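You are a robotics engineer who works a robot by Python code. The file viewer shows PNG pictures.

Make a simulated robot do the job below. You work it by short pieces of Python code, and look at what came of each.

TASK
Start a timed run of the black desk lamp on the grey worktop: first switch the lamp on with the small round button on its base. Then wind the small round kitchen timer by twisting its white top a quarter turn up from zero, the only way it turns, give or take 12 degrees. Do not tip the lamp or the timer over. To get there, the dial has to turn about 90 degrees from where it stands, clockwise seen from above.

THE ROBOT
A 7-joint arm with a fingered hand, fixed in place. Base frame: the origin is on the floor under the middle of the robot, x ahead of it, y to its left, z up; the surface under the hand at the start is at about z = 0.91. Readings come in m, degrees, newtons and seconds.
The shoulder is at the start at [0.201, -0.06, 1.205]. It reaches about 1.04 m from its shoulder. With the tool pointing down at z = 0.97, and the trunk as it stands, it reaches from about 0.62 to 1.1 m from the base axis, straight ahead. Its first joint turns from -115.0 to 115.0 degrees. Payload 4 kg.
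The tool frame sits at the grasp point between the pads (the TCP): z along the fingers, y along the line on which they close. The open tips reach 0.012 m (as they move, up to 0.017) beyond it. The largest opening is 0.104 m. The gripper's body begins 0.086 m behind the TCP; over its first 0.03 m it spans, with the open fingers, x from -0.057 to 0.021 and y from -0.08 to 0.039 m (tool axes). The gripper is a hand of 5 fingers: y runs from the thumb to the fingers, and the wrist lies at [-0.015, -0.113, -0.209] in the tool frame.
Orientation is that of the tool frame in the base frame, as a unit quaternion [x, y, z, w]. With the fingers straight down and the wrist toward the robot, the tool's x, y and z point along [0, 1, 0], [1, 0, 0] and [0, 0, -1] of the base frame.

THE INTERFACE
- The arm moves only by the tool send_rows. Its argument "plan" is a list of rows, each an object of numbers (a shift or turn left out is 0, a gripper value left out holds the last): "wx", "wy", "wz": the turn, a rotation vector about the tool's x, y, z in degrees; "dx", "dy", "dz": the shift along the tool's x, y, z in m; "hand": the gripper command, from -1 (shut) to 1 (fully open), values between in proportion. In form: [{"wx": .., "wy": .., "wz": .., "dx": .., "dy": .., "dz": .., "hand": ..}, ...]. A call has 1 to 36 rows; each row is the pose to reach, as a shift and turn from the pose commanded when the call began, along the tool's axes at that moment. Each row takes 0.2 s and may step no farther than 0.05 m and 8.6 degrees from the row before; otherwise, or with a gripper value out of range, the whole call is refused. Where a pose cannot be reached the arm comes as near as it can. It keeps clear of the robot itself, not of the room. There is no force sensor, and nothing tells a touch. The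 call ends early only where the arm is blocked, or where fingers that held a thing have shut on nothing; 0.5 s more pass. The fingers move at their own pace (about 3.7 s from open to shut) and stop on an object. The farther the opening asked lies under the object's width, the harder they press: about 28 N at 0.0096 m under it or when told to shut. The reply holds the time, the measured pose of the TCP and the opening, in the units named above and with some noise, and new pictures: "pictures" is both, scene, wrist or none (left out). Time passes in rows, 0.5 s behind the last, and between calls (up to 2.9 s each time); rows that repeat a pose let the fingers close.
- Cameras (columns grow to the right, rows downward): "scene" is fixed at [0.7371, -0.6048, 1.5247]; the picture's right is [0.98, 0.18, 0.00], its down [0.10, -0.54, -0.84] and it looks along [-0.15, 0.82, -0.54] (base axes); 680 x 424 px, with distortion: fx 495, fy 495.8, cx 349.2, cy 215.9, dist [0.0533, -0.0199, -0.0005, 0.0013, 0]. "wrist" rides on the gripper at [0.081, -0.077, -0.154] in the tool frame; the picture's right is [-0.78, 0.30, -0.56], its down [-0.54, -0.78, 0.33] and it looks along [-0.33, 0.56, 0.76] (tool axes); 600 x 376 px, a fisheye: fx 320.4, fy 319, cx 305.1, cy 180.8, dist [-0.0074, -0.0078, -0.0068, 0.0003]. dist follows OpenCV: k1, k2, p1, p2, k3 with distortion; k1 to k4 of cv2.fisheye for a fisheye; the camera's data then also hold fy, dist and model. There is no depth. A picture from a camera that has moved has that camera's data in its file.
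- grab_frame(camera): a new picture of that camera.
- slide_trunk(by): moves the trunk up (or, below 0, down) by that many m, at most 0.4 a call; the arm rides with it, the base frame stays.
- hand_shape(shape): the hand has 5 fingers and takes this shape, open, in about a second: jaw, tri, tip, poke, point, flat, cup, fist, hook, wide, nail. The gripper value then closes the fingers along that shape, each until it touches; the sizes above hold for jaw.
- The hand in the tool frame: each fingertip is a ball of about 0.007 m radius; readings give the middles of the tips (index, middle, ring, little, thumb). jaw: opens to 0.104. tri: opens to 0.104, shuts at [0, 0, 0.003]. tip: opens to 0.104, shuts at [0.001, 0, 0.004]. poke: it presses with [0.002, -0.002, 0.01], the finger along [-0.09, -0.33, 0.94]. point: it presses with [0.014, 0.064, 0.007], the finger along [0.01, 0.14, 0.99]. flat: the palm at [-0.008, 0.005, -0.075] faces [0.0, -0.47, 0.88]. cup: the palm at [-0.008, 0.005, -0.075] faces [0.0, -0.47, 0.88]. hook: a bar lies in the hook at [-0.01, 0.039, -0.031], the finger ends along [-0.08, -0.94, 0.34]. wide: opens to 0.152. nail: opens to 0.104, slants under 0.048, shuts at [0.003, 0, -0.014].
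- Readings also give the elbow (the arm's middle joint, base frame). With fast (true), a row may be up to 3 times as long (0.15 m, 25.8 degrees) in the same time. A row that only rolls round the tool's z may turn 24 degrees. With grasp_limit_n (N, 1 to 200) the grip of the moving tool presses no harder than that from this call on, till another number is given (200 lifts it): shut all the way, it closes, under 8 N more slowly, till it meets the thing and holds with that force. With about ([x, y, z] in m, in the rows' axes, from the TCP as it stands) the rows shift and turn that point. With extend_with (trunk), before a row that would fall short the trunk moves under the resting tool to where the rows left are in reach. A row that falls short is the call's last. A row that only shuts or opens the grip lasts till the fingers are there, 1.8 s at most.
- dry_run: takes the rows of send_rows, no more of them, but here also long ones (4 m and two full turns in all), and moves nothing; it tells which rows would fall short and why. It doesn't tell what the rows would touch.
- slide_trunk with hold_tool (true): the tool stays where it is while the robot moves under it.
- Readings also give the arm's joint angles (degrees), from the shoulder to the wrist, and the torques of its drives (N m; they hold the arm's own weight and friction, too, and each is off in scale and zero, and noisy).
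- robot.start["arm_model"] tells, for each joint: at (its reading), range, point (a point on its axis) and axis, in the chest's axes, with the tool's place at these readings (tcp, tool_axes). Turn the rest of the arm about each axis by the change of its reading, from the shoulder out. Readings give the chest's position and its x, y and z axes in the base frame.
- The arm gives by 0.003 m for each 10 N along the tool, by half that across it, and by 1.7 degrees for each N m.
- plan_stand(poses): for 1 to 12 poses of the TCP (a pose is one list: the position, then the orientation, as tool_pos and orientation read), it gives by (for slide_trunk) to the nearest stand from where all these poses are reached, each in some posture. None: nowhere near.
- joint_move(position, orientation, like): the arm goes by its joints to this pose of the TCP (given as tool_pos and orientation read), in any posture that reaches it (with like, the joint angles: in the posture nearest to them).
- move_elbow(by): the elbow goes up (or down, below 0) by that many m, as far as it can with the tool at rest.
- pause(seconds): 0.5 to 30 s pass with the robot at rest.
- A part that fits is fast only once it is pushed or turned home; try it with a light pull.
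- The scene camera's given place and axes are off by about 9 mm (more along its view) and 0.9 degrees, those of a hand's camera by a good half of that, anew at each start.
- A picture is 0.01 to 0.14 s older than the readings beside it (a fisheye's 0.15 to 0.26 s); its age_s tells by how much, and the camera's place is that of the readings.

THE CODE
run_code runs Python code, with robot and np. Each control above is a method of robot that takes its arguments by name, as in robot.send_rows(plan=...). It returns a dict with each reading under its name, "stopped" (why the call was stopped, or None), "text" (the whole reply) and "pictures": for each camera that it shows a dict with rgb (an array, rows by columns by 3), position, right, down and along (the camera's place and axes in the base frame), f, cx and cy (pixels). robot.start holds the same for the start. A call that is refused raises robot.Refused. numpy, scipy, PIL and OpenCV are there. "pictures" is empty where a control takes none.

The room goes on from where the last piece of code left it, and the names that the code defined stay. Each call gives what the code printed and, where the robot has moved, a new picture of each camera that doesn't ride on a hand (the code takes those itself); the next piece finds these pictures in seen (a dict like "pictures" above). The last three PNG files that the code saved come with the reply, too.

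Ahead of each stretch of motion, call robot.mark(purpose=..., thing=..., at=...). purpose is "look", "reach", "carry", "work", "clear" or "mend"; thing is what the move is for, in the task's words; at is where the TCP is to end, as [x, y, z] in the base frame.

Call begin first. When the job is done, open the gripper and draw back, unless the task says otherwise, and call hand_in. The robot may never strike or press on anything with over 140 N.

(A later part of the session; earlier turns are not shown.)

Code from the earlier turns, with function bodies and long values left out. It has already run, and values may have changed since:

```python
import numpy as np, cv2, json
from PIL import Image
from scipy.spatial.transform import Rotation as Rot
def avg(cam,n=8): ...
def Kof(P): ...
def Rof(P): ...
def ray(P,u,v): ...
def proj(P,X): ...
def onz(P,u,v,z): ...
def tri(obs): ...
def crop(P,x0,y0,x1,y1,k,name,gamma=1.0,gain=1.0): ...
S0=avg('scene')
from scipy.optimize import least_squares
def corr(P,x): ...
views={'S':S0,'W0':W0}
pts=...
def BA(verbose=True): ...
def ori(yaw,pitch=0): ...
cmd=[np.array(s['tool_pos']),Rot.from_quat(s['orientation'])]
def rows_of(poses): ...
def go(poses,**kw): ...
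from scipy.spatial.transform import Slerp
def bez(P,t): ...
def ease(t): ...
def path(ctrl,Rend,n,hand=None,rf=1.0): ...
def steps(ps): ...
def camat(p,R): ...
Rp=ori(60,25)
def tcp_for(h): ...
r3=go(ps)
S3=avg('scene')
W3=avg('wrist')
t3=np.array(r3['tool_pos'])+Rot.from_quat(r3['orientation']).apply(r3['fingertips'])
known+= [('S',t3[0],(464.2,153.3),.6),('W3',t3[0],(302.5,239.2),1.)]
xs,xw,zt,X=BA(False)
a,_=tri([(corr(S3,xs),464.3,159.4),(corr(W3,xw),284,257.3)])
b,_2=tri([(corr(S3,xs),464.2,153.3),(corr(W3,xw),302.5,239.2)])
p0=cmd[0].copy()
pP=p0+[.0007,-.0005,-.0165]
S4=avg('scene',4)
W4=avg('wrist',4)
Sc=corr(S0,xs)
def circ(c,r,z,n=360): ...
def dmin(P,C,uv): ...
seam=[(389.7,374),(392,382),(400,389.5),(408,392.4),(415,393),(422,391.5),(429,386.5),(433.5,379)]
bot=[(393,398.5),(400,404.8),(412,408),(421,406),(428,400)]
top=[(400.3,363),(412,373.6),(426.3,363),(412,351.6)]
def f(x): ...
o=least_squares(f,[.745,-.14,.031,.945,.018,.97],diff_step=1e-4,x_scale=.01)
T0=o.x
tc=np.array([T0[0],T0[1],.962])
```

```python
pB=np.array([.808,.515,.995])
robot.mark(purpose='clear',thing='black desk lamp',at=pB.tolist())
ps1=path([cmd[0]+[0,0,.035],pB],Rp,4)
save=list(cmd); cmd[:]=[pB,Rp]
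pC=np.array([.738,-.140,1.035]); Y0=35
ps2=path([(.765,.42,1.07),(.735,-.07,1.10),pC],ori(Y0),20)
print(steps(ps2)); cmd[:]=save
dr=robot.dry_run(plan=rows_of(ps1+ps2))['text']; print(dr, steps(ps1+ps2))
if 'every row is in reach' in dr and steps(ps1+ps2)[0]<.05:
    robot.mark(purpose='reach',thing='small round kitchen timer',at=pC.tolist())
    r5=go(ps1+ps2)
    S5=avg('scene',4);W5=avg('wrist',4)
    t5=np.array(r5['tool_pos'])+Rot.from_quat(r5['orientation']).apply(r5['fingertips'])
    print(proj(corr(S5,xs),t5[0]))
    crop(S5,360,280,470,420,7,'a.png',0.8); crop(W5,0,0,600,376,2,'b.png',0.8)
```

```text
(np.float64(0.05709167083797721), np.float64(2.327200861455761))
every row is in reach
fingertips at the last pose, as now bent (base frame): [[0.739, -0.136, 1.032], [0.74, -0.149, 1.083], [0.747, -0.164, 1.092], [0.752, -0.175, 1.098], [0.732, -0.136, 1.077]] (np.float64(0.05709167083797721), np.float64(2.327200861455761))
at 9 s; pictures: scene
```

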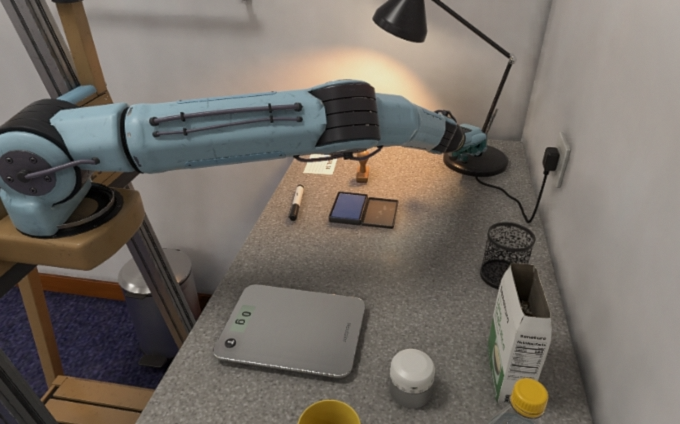

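```python
c1=[bez([cmd[0],cmd[0]+[0,0,.03],pB],t) for t in np.linspace(0,1,60)]
c2=[bez([pB,(.762,.42,1.06),(.735,-.07,1.11),pC],t) for t in np.linspace(0,1,300)][1:]
C=np.array(c1+c2); L=np.r_[0,np.cumsum(np.linalg.norm(np.diff(C,axis=0),axis=1))]
w=np.array([.2,.35,.5,.7,.85]+[1]*12+[.9,.75,.55,.35,.2]); sL=np.cumsum(w)/w.sum()*L[-1]
sl=Slerp([0,1],Rot.concatenate([Rp,ori(Y0)]))
ps=[(np.array([np.interp(q,L,C[:,k]) for k in range(3)]),sl(float(np.clip(ease(np.clip((q-L[59])/(L[-1]-L[59]),0,1)),0,1)))) for q in sL]
dr=robot.dry_run(plan=rows_of(ps))['text']; print(dr, steps(ps))
if 'every row is in reach' in dr and steps(ps)[0]<.05:
    robot.mark(purpose='reach',thing='small round kitchen timer',at=pC.tolist())
    r5=go(ps)
    S5=avg('scene',4);W5=avg('wrist',4)
    t5=np.array(r5['tool_pos'])+Rot.from_quat(r5['orientation']).apply(r5['fingertips'])
    print(proj(corr(S5,xs),t5[0]))
    crop(S5,360,280,470,420,7,'a.png',0.8); crop(W5,0,0,600,376,2,'b.png',0.8)
```

```text
every row is in reach
fingertips at the last pose, as now bent (base frame): [[0.739, -0.136, 1.032], [0.74, -0.149, 1.083], [0.747, -0.164, 1.092], [0.752, -0.175, 1.098], [0.732, -0.136, 1.077]] (np.float64(0.04355575106695055), np.float64(2.9882468499056727))
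time_s: 15.0
tool_pos: [0.7394, -0.1404, 1.0355]
orientation: [0.459, 0.889, 0.001, -0.001]
grip_width: 0.0002
shape: poke
fingertips: [[0.0023, 0.0015, 0.0035], [-0.0081, -0.0034, -0.0474], [-0.0247, -0.0067, -0.0561], [-0.0366, -0.0089, -0.0612], [0.0062, -0.0027, -0.0401]]
joint angles: [48.5, 36.6, 37.1, 118.1, -135.9, -13.3, 81.8]
joint torques: [-0.45, -19.45, 3.72, -4.69, 0.0, -0.13, 0.03]
elbow: [0.4031, -0.2499, 1.5263]
joints allow a turn about the tool's z of: [260.0, -290.0]
trunk travel left (down, up): [-0.74, 0.17]
chest position: [0.2012, -0.0005, 1.2043]
chest axes: [[1.0, 0.0, -0.0009], [0.0, 1.0, 0.0006], [0.0009, -0.0006, 1.0]]
[[413.6676 324.6303]]
at 15 s; pictures: scene, a.png, b.png
```

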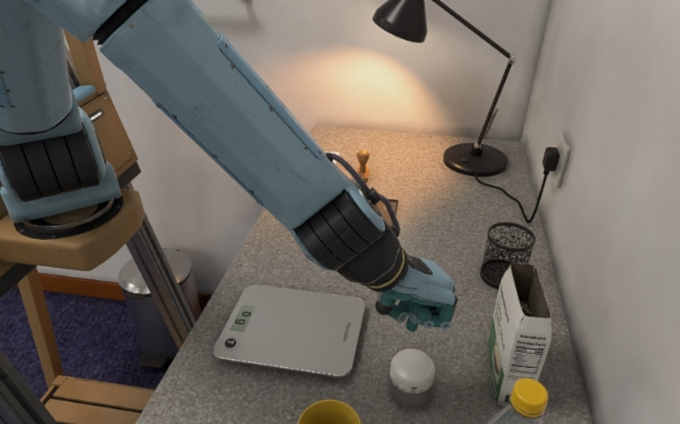

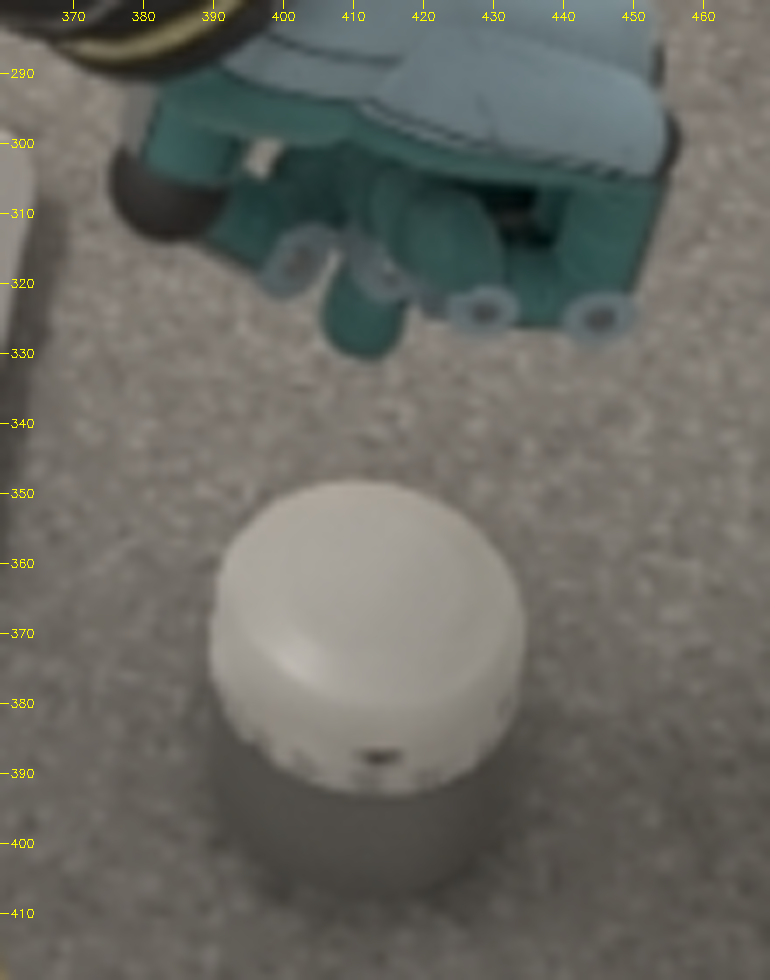

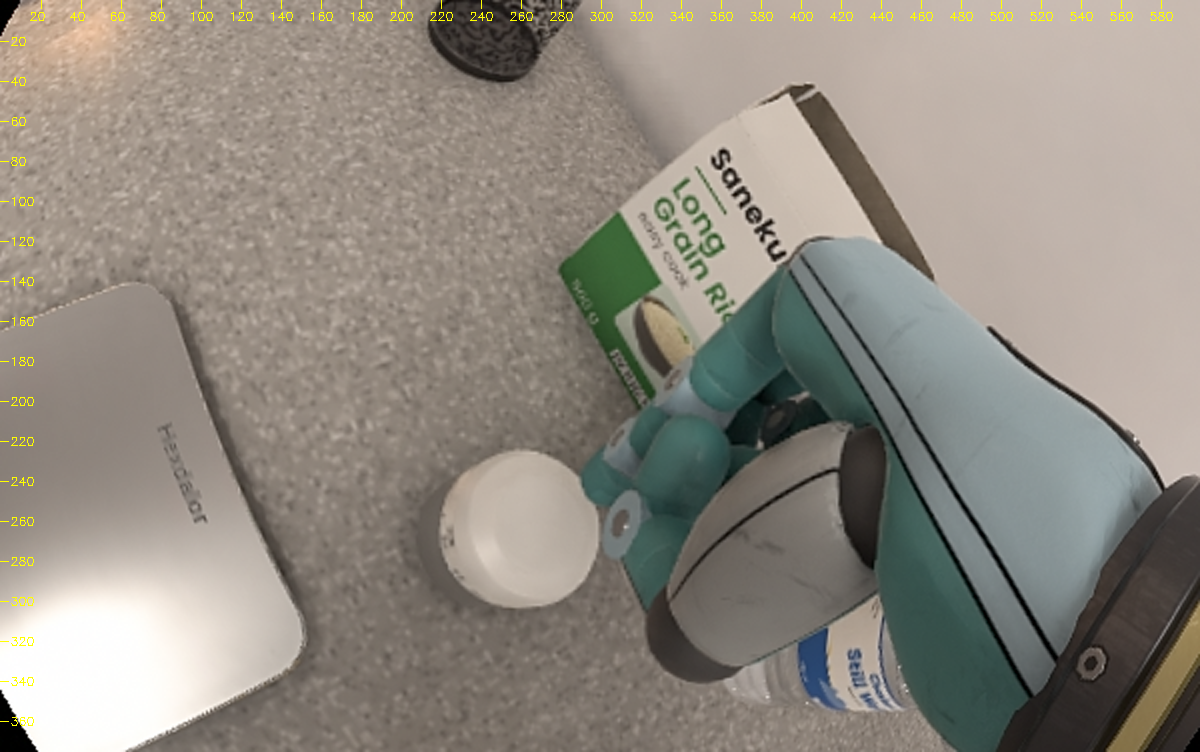

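```python
robot.mark(purpose='reach',thing='white top of the kitchen timer',at=[.741,-.149,.958])
r6=robot.hand_shape(shape='tri'); print(r6['text'])
S6=avg('scene',10);W6=avg('wrist',10)
t6=np.array(r6['tool_pos'])+Rot.from_quat(r6['orientation']).apply(r6['fingertips'])
print(proj(corr(S6,xs),t6))
crop(S6,355,280,485,420,7,'a.png',0.7); crop(W6,0,0,600,376,2,'b.png',0.8); crop(W5,200,215,310,320,9,'c.png',1.0,1.2)
```

```text
time_s: 15.9
tool_pos: [0.7393, -0.1403, 1.0356]
orientation: [0.459, 0.889, 0.001, -0.001]
grip_width: 0.0953
shape: tri
fingertips: [[0.0088, 0.0516, 0.0048], [-0.0095, 0.0563, 0.0045], [-0.0247, -0.0067, -0.0561], [-0.0366, -0.0089, -0.0612], [-0.0006, -0.0559, 0.0014]]
joint angles: [48.5, 36.6, 37.1, 118.1, -135.8, -13.3, 81.8]
joint torques: [-1.02, -18.91, 3.73, -5.01, -0.03, -0.22, 0.06]
elbow: [0.4031, -0.2499, 1.5263]
trunk travel left (down, up): [-0.74, 0.17]
chest position: [0.2012, -0.0005, 1.2043]
chest axes: [[1.0, 0.0, -0.0009], [0.0, 1.0, 0.0006], [0.0009, -0.0006, 1.0]]
[[441.9558 310.7911]
 [452.5355 318.3399]
 [423.0363 306.9481]
 [427.1924 310.7838]
 [376.9886 338.7374]]
at 17 s; pictures: scene, a.png, b.png, c.png
```

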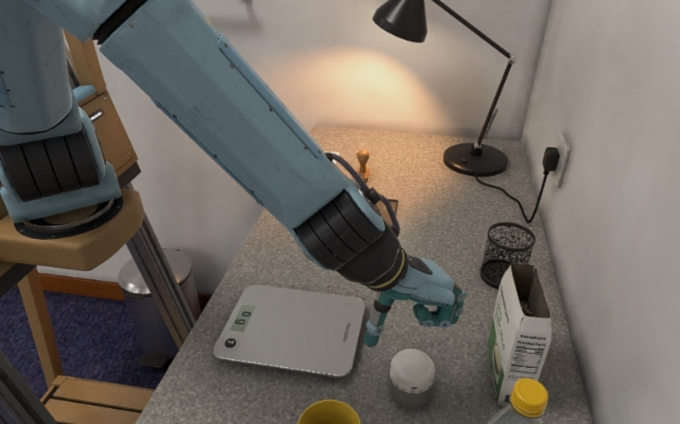

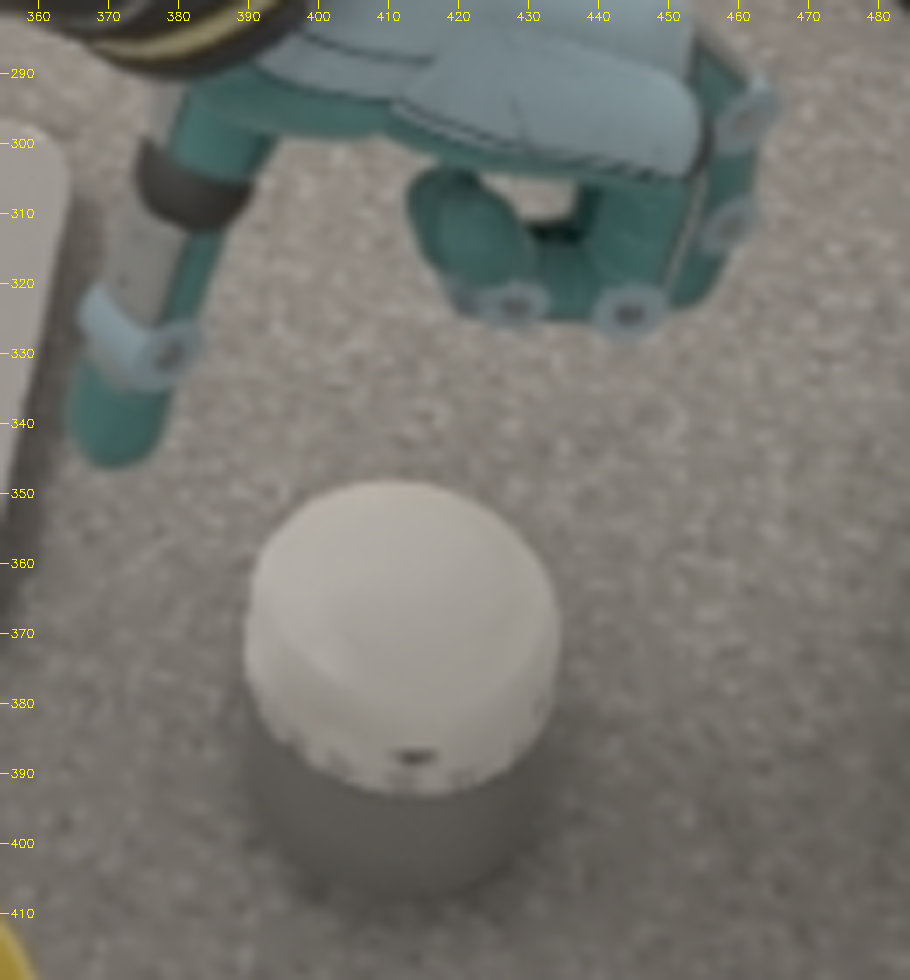

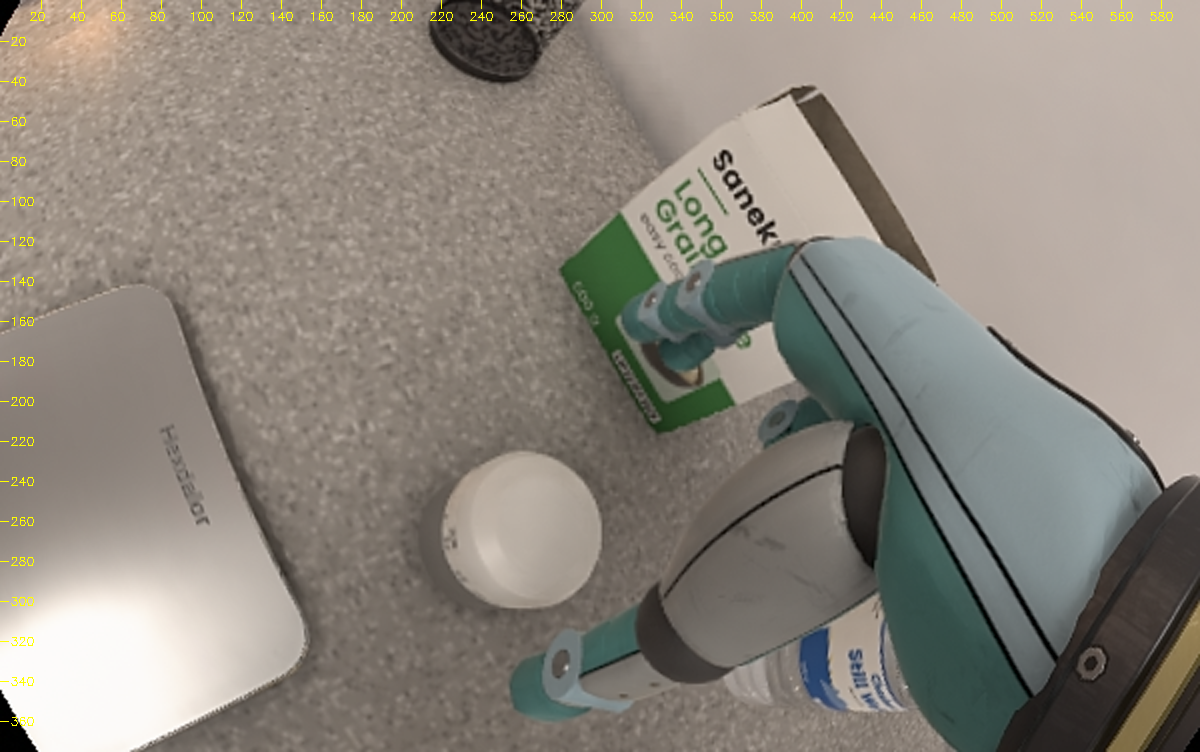

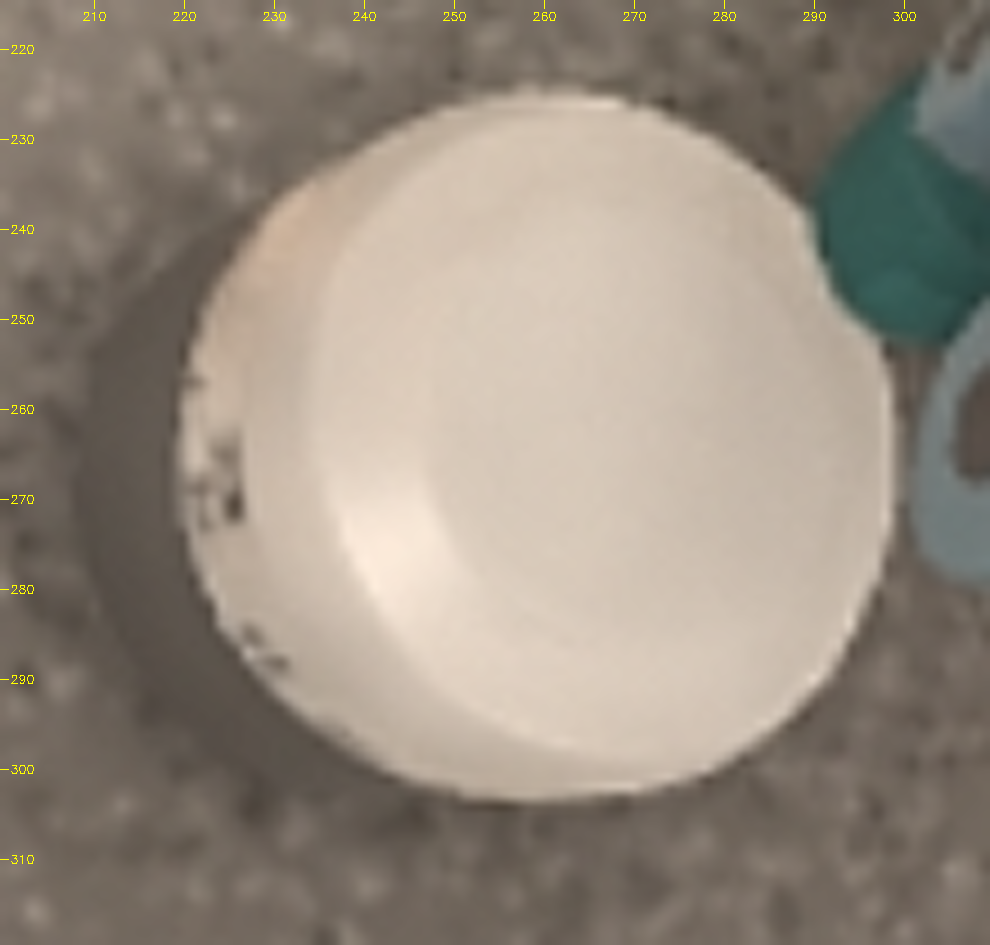

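```python
views['W6']=W6;views['W5']=W5
known+=[('S',t5[0],(411.6,324.8),.6),('W5',t5[0],(302.5,239.2),1.)]
pts['bx1']=[('S',488,345),('W6',279,135)];pts['bx2']=[('S',497.7,402),('W6',329.5,216)];pts['bx3']=[('S',510.5,264.5),('W6',395,47)]
xs,xw,zt,X=BA()
Sc=corr(S0,xs);Wc5=corr(W5,xw)
seamW=[(226,240.5),(221.5,251),(219.3,263),(220.5,274),(225,284.5),(232,293),(240,299)]
botW=[(209.5,256),(207.8,268),(210.5,283),(217,295)]
shW=[(275,227.3),(285,234),(298.3,257),(299,268),(296,281),(290,291),(280,299.3)]
shS=[(410,348),(400,351),(420,350),(428,356),(393,358)]
def f(x): 
    c=x[:2]
    return np.r_[dmin(Sc,circ(c,x[2],x[3],2000),seam),dmin(Sc,circ(c,x[8],zt+.001,2000),bot),dmin(Sc,circ(c,x[4],x[5],2000),top),
      dmin(Wc5,circ(c,x[2],x[3],2000),seamW),.5*np.array(dmin(Wc5,circ(c,x[8],zt+.001,2000),botW)),dmin(Wc5,circ(c,x[6],x[7],2000),shW),dmin(Sc,circ(c,x[6],x[7],2000),shS)]
o=least_squares(f,[.743,-.147,.031,.945,.018,.97,.028,.965,.03],diff_step=1e-4,x_scale=.01); print(o.x,o.fun); T1=o.x
def unwrap(P,c,r,z0=.912,z1=.972,k=4):
    az=np.radians(np.arange(-180,180,1/k)); zz=np.arange(z1,z0,-.00025)
    A,Z=np.meshgrid(az,zz); Xp=np.c_[c[0]+r*np.cos(A).ravel(),c[1]+r*np.sin(A).ravel(),Z.ravel()]
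    uv=proj(P,Xp).reshape(*A.shape,2).astype(np.float32)
    im=cv2.remap(P['rgb'].astype(np.float32),uv[...,0],uv[...,1],cv2.INTER_CUBIC)
    vis=(np.cos(A)*(P['position'][0]-c[0])+np.sin(A)*(P['position'][1]-c[1]))>r
    im=np.clip(im*1.35*vis[...,None],0,255).astype(np.uint8)
    for a in range(-180,180,15):
        x=int((a+180)*k); cv2.line(im,(x,0),(x,8),(255,255,0),1); cv2.putText(im,str(a),(x-12,20),0,.35,(255,255,0),1)
    return im
Image.fromarray(np.vstack([unwrap(corr(P,x),T1[:2],T1[2]) for P,x in ((S0,xs),(S6,xs),(W5,xw),(W6,xw))])).save('a.png')
```

```text
cost 25.633335062452907 59 max 2.947596433621901 93
[-0.0001  0.008  -0.0133] [-0.78    0.3178  0.023 ] [-0.0023  0.0023  0.0108] [0.503  0.0433 0.0457] 0.9097226492009091
A [0.4178 0.5894 0.9098] [0.001  0.0013 0.0014]
B [0.4933 0.5935 0.9097] [0.0011 0.0014 0.0013]
C [0.4994 0.4683 0.9097] [0.0011 0.0012 0.0013]
D [0.4236 0.4638 0.9097] [0.001  0.0011 0.0013]
ball [0.5775 0.4686 0.9701] [0.0014 0.0011 0.0015]
i1 [0.54   0.3606 0.9221] [0.0012 0.0013 0.0012]
i2 [0.6017 0.3596 0.9221] [0.0012 0.0014 0.0011]
i3 [0.6017 0.26   0.9219] [0.0013 0.0017 0.0012]
kink [0.9643 0.3296 0.9138] [0.0018 0.002  0.0017]
so1 [0.9912 0.2887 1.1088] [0.0015 0.0019 0.0015]
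so2 [0.9914 0.2877 1.027 ] [0.0016 0.0019 0.0016]
cup [0.8973 0.1413 1.001 ] [0.0014 0.0021 0.0017]
btn [0.8284 0.5609 0.9346] [0.0015 0.001  0.0015]
pinU [0.9029 0.5928 1.1829] [0.0017 0.0015 0.0011]
pinL [0.8582 0.5925 0.9577] [0.0021 0.002  0.0017]
bx1 [ 0.8621 -0.0405  0.9116] [0.0015 0.0013 0.0021]
bx2 [ 0.8693 -0.147   0.9145] [0.0014 0.0009 0.0017]
bx3 [ 0.8665 -0.0464  1.0814] [0.0014 0.001  0.001 ]
[ 0.7467 -0.1476  0.0301  0.9444  0.0185  0.9699  0.03    0.9647  0.0296] [1.091  1.2807 0.8862 0.4193 0.1952 0.1481 0.7409 0.1134 0.4334 0.4332
 0.1413 0.3041 0.6685 0.2175 0.3515 0.3888 0.4035 1.0417 0.3527 0.487
 0.4277 0.5284 0.6256 0.3042 0.0202 0.4053 0.1737 0.6863 0.6023 0.4731
 0.3927 0.032  0.3527 0.3831 0.0818 0.2432 0.2693 0.1007 1.1125 0.191 ]
at 17 s; pictures: a.png
```

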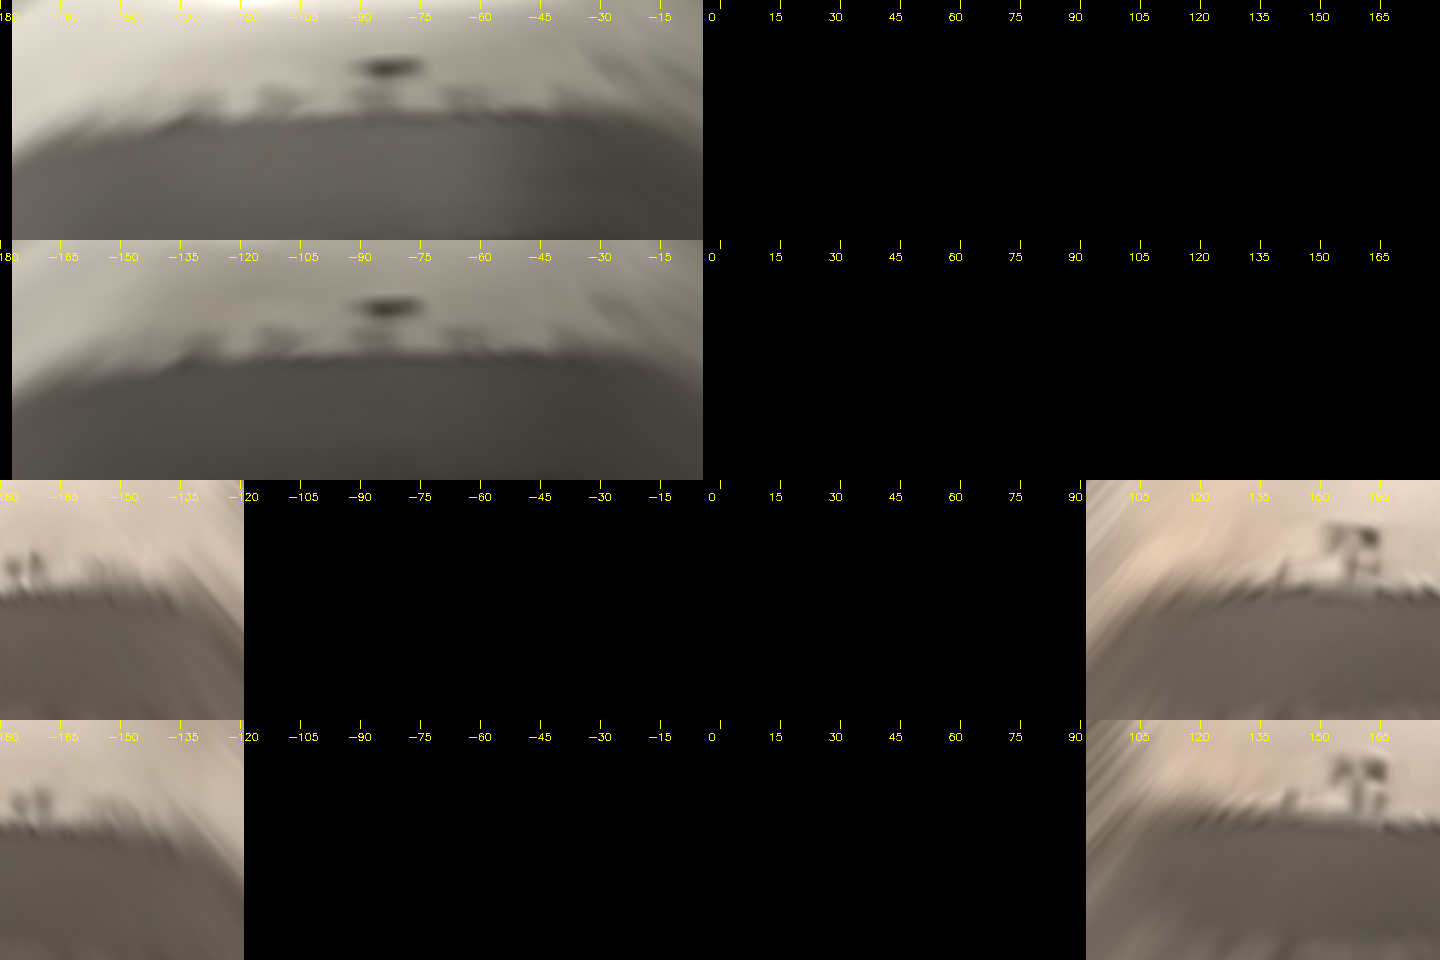

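```python
# re-anchor the tracked command on the measured pose
cmd[0]=(np.array(r5['tool_pos'])+np.array(r6['tool_pos']))/2*.5+cmd[0]*.5
Y0=22
tc=np.array([.7460,-.1478,.9630])
robot.mark(purpose='reach',thing='white top of the kitchen timer',at=tc.tolist())
ps=path([tc+[0,0,.055],tc+[0,0,.03],tc],ori(Y0),8,rf=.7)
hs=np.linspace(.92,.56,8); ps=[(p,R,h) for (p,R,_),h in zip(ps,hs)]
print(robot.dry_run(plan=rows_of(ps+[(tc,ori(Y0-a)) for a in range(8,113,8)]))['text'])
r7=go(ps)
S7=avg('scene',6);W7=avg('wrist',6)
t7=np.array(r7['tool_pos'])+Rot.from_quat(r7['orientation']).apply(r7['fingertips'])
print(t7,np.linalg.norm(t7[:,:2]-tc[:2],axis=1)); print(proj(corr(S7,xs),t7),proj(corr(W7,xw),t7))
def over(P,x,box,k,name,c,g=.8):
    im=crop(P,*box,k,name,g)
    for r_,z in ((T1[2],T1[3]),(T1[8],zt+.001),(T1[6],T1[7])):
        for u,v in proj(corr(P,x),circ(c,r_,z,72)): cv2.circle(im,(int((u-box[0]+.5)*k),int((v-box[1]+.5)*k)),1,(255,0,0),-1)
    Image.fromarray(im).save(name)
over(S7,xs,(360,320,480,424),8,'a.png',tc); over(W7,xw,(200,150,400,350),5,'b.png',tc)
```

```text
every row is in reach
fingertips at the last pose, as now bent (base frame): [[0.754, -0.205, 0.96], [0.736, -0.206, 0.959], [0.72, -0.14, 1.019], [0.708, -0.138, 1.025], [0.745, -0.088, 0.962]]
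time_s: 19.3
tool_pos: [0.7458, -0.1469, 0.9627]
orientation: [0.558, 0.83, -0.002, -0.002]
grip_width: 0.0827
shape: tri
fingertips: [[0.0088, 0.0513, 0.0047], [-0.0089, 0.0433, 0.0046], [-0.0254, -0.0067, -0.0576], [-0.036, -0.0085, -0.063], [0.0009, -0.0402, 0.0042]]
joint angles: [54.7, 50.4, 47.0, 120.5, -132.7, 9.1, 80.8]
joint torques: [-0.69, -19.67, 5.47, -3.17, -0.38, -0.12, 0.15]
elbow: [0.4204, -0.3221, 1.4542]
joints allow a turn about the tool's z of: [250.0, -310.0]
trunk travel left (down, up): [-0.74, 0.17]
chest position: [0.2017, -0.0001, 1.2049]
chest axes: [[1.0, 0.0, -0.0009], [0.0, 1.0, 0.0007], [0.0009, -0.0007, 1.0]]
[[ 0.79   -0.1194  0.9577]
 [ 0.7892 -0.1388  0.9579]
 [ 0.7495 -0.1729  1.0203]
 [ 0.7519 -0.1834  1.0257]
 [ 0.7082 -0.1612  0.9587]] [0.0523 0.0442 0.0253 0.0361 0.0401]
[[444.3022 357.1743]
 [443.5454 367.8563]
 [416.9369 352.1116]
 [418.6034 355.8789]
 [384.3822 371.536 ]] [[315.8274 166.7469]
 [333.3507 190.7806]
 [416.6831 252.238 ]
 [438.2157 262.4795]
 [279.0238 306.4591]]
at 19 s; pictures: scene, a.png, b.png
```

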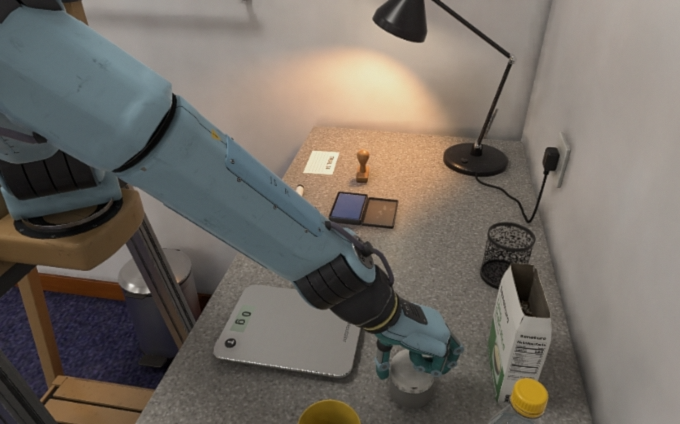

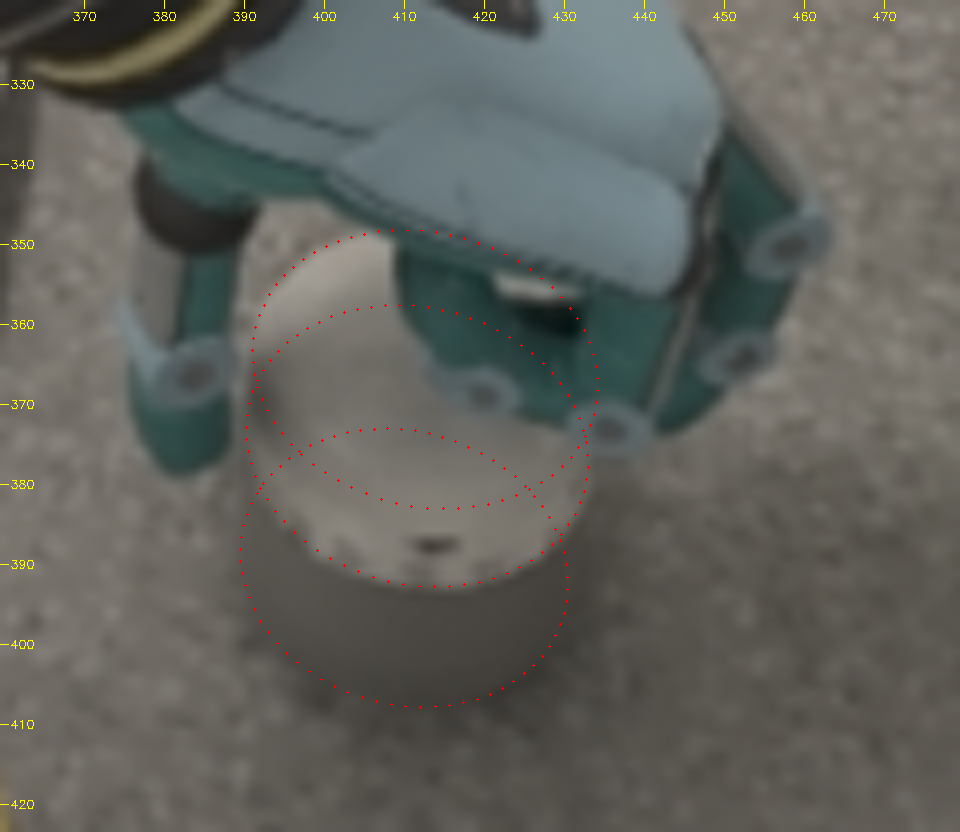

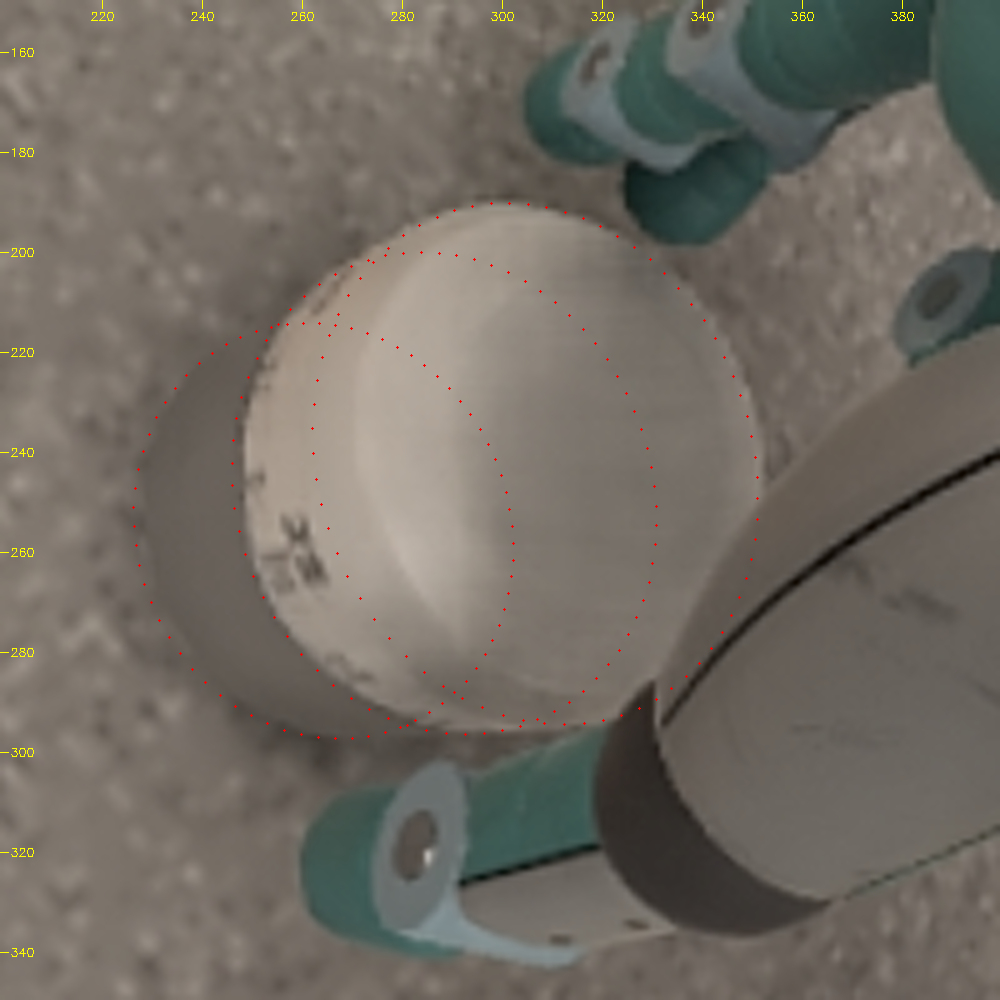

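```python
tc=np.array([.7465,-.1478,.9605])
pG=cmd[0]+cmd[1].apply([-.0008,-.0022,.0025])
robot.mark(purpose='reach',thing='white top of the kitchen timer',at=pG.tolist())
r8=go([(pG,cmd[1],.45),(pG,cmd[1],-1)],grasp_limit_n=14)
S8=avg('scene',6);W8=avg('wrist',6)
t8=np.array(r8['tool_pos'])+Rot.from_quat(r8['orientation']).apply(r8['fingertips'])
print(t8,np.linalg.norm(t8[:,:2]-tc[:2],axis=1))
over(S8,xs,(360,320,480,424),8,'a.png',tc); over(W8,xw,(200,150,400,350),5,'b.png',tc)
```

```text
time_s: 22.0
tool_pos: [0.7426, -0.147, 0.9601]
orientation: [0.558, 0.83, -0.002, -0.002]
grip_width: 0.0555
shape: tri
fingertips: [[0.0077, 0.0368, 0.0049], [-0.0085, 0.0371, 0.004], [-0.0253, -0.0064, -0.0621], [-0.0362, -0.0083, -0.0673], [0.0004, -0.0331, 0.0024]]
joint angles: [55.4, 50.9, 47.4, 120.7, -133.1, 9.6, 80.7]
joint torques: [-1.38, -20.14, 5.55, -3.22, -0.25, -0.15, 0.06]
elbow: [0.4242, -0.326, 1.4513]
joints allow a turn about the tool's z of: [250.0, -310.0]
trunk travel left (down, up): [-0.74, 0.17]
chest position: [0.2017, -0.0001, 1.2049]
chest axes: [[1.0, 0.0, -0.0009], [0.0, 1.0, 0.0007], [0.0009, -0.0007, 1.0]]
[[ 0.7737 -0.126   0.955 ]
 [ 0.7801 -0.1409  0.9559]
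 [ 0.7466 -0.1728  1.0222]
 [ 0.749  -0.1836  1.0274]
 [ 0.7118 -0.1591  0.9579]] [0.0349 0.0343 0.025  0.0359 0.0365]
at 22 s; pictures: scene, a.png, b.png
```

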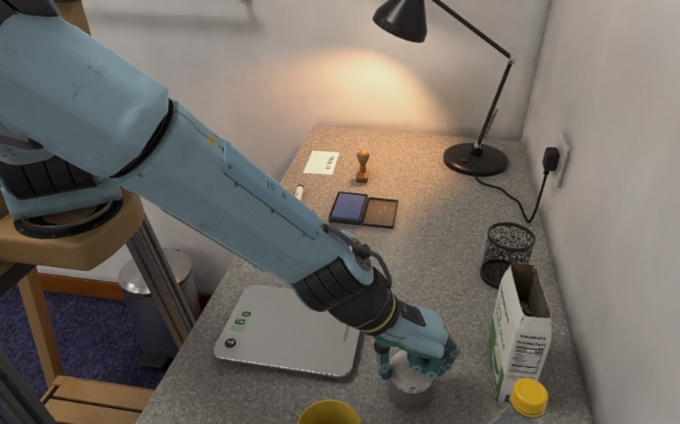

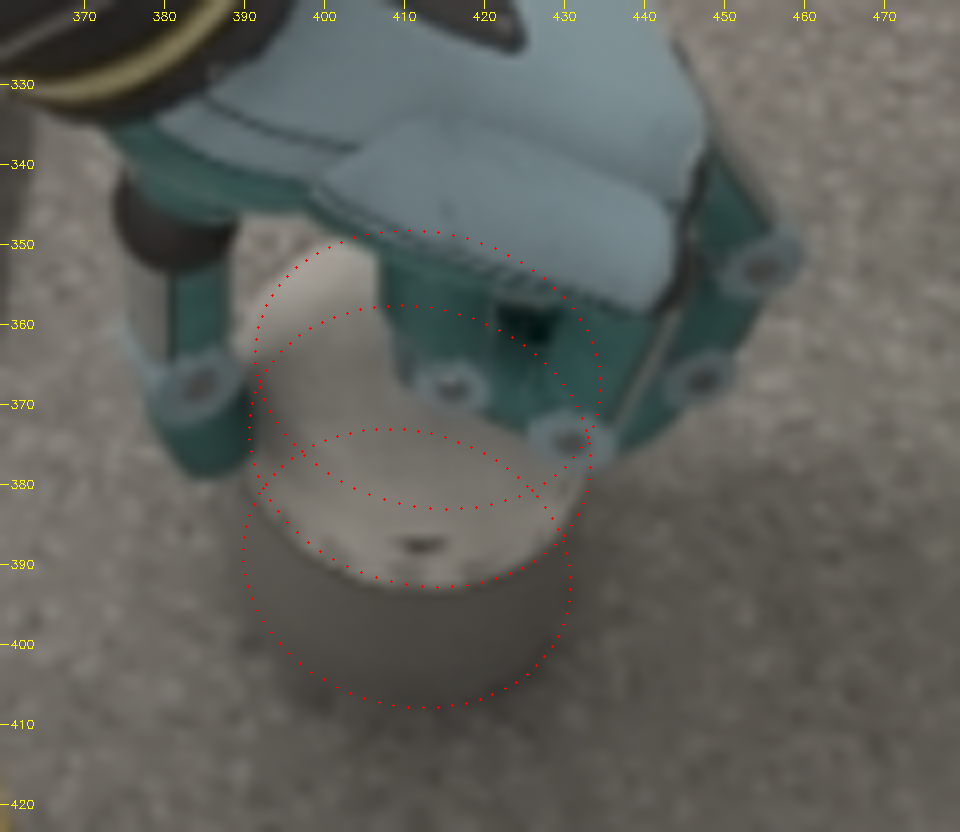

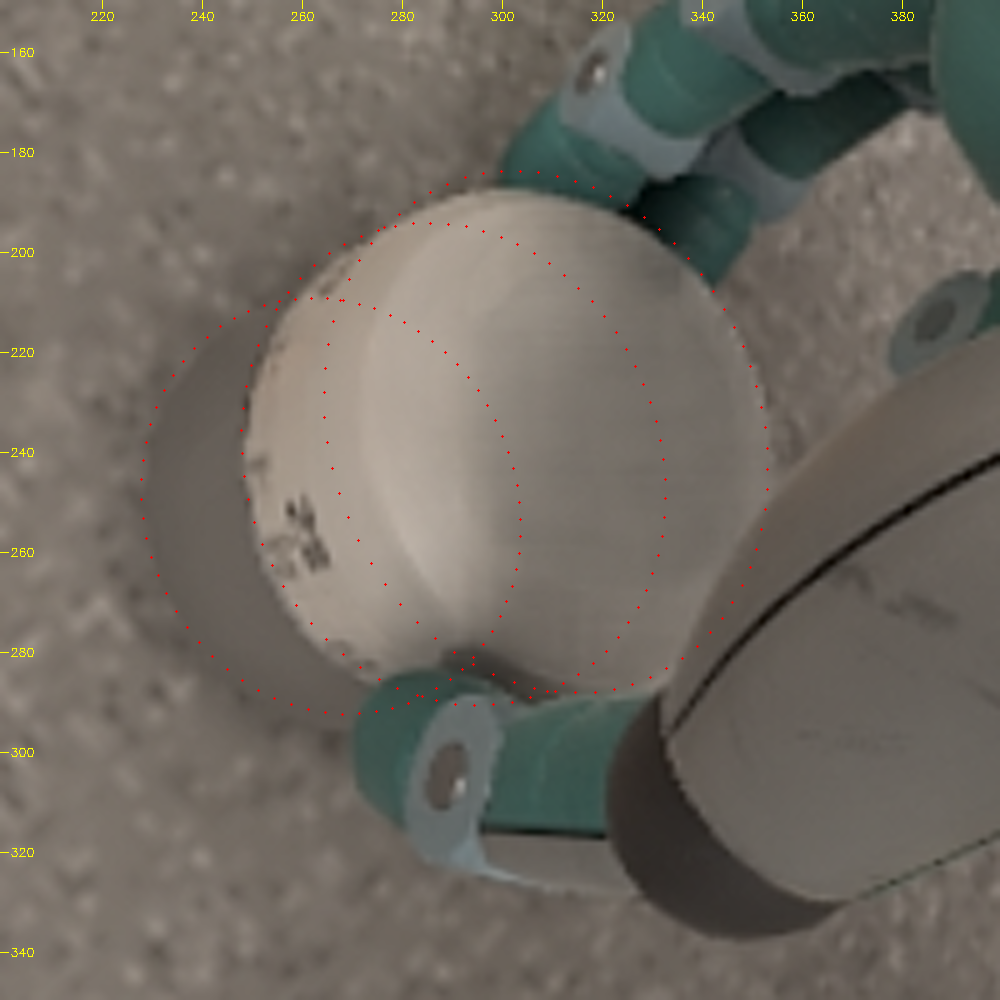

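```python
off=np.array([-.0008,.0024,0]); ax=cmd[0]+cmd[1].apply(off)+[0,0,-.0025]
def at(a): R=ori(Y0-a); return (ax-R.apply(off),R)
angs=[0,3,9,17,25,33,41,49,57,65,73,81,87,91]
robot.mark(purpose='work',thing='white top of the kitchen timer',at=at(91)[0].tolist())
r9=go([at(a) for a in angs])
S9=avg('scene',8);W9=avg('wrist',8)
tc=np.array([.7452,-.1478,.96])
over(S9,xs,(360,320,480,424),8,'a.png',tc); over(W9,xw,(200,150,400,350),5,'b.png',tc)
Image.fromarray(np.vstack([unwrap(corr(P,x),tc[:2],T1[2]) for P,x in ((S8,xs),(S9,xs),(W8,xw),(W9,xw))])).save('c.png')
```

```text
time_s: 25.3
tool_pos: [0.7455, -0.1455, 0.9602]
orientation: [0.983, 0.183, 0.0, -0.002]
grip_width: 0.0559
shape: tri
fingertips: [[0.0077, 0.0368, 0.0049], [-0.0086, 0.0356, 0.0044], [-0.0252, -0.0037, -0.0668], [-0.0371, -0.0057, -0.0708], [0.0009, -0.0338, 0.0025]]
joint angles: [40.7, 59.0, 57.0, 116.5, -99.8, 76.3, 142.0]
joint torques: [-1.95, -19.06, 5.48, -2.22, -0.3, 0.04, 0.11]
elbow: [0.5078, -0.2782, 1.4023]
joints allow a turn about the tool's z of: [160.0, -360.0]
trunk travel left (down, up): [-0.74, 0.17]
chest position: [0.202, -0.0002, 1.2035]
chest axes: [[1.0, 0.0, -0.0008], [0.0, 1.0, 0.0005], [0.0008, -0.0005, 1.0]]
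at 25 s; pictures: scene, a.png, b.png, c.png
```

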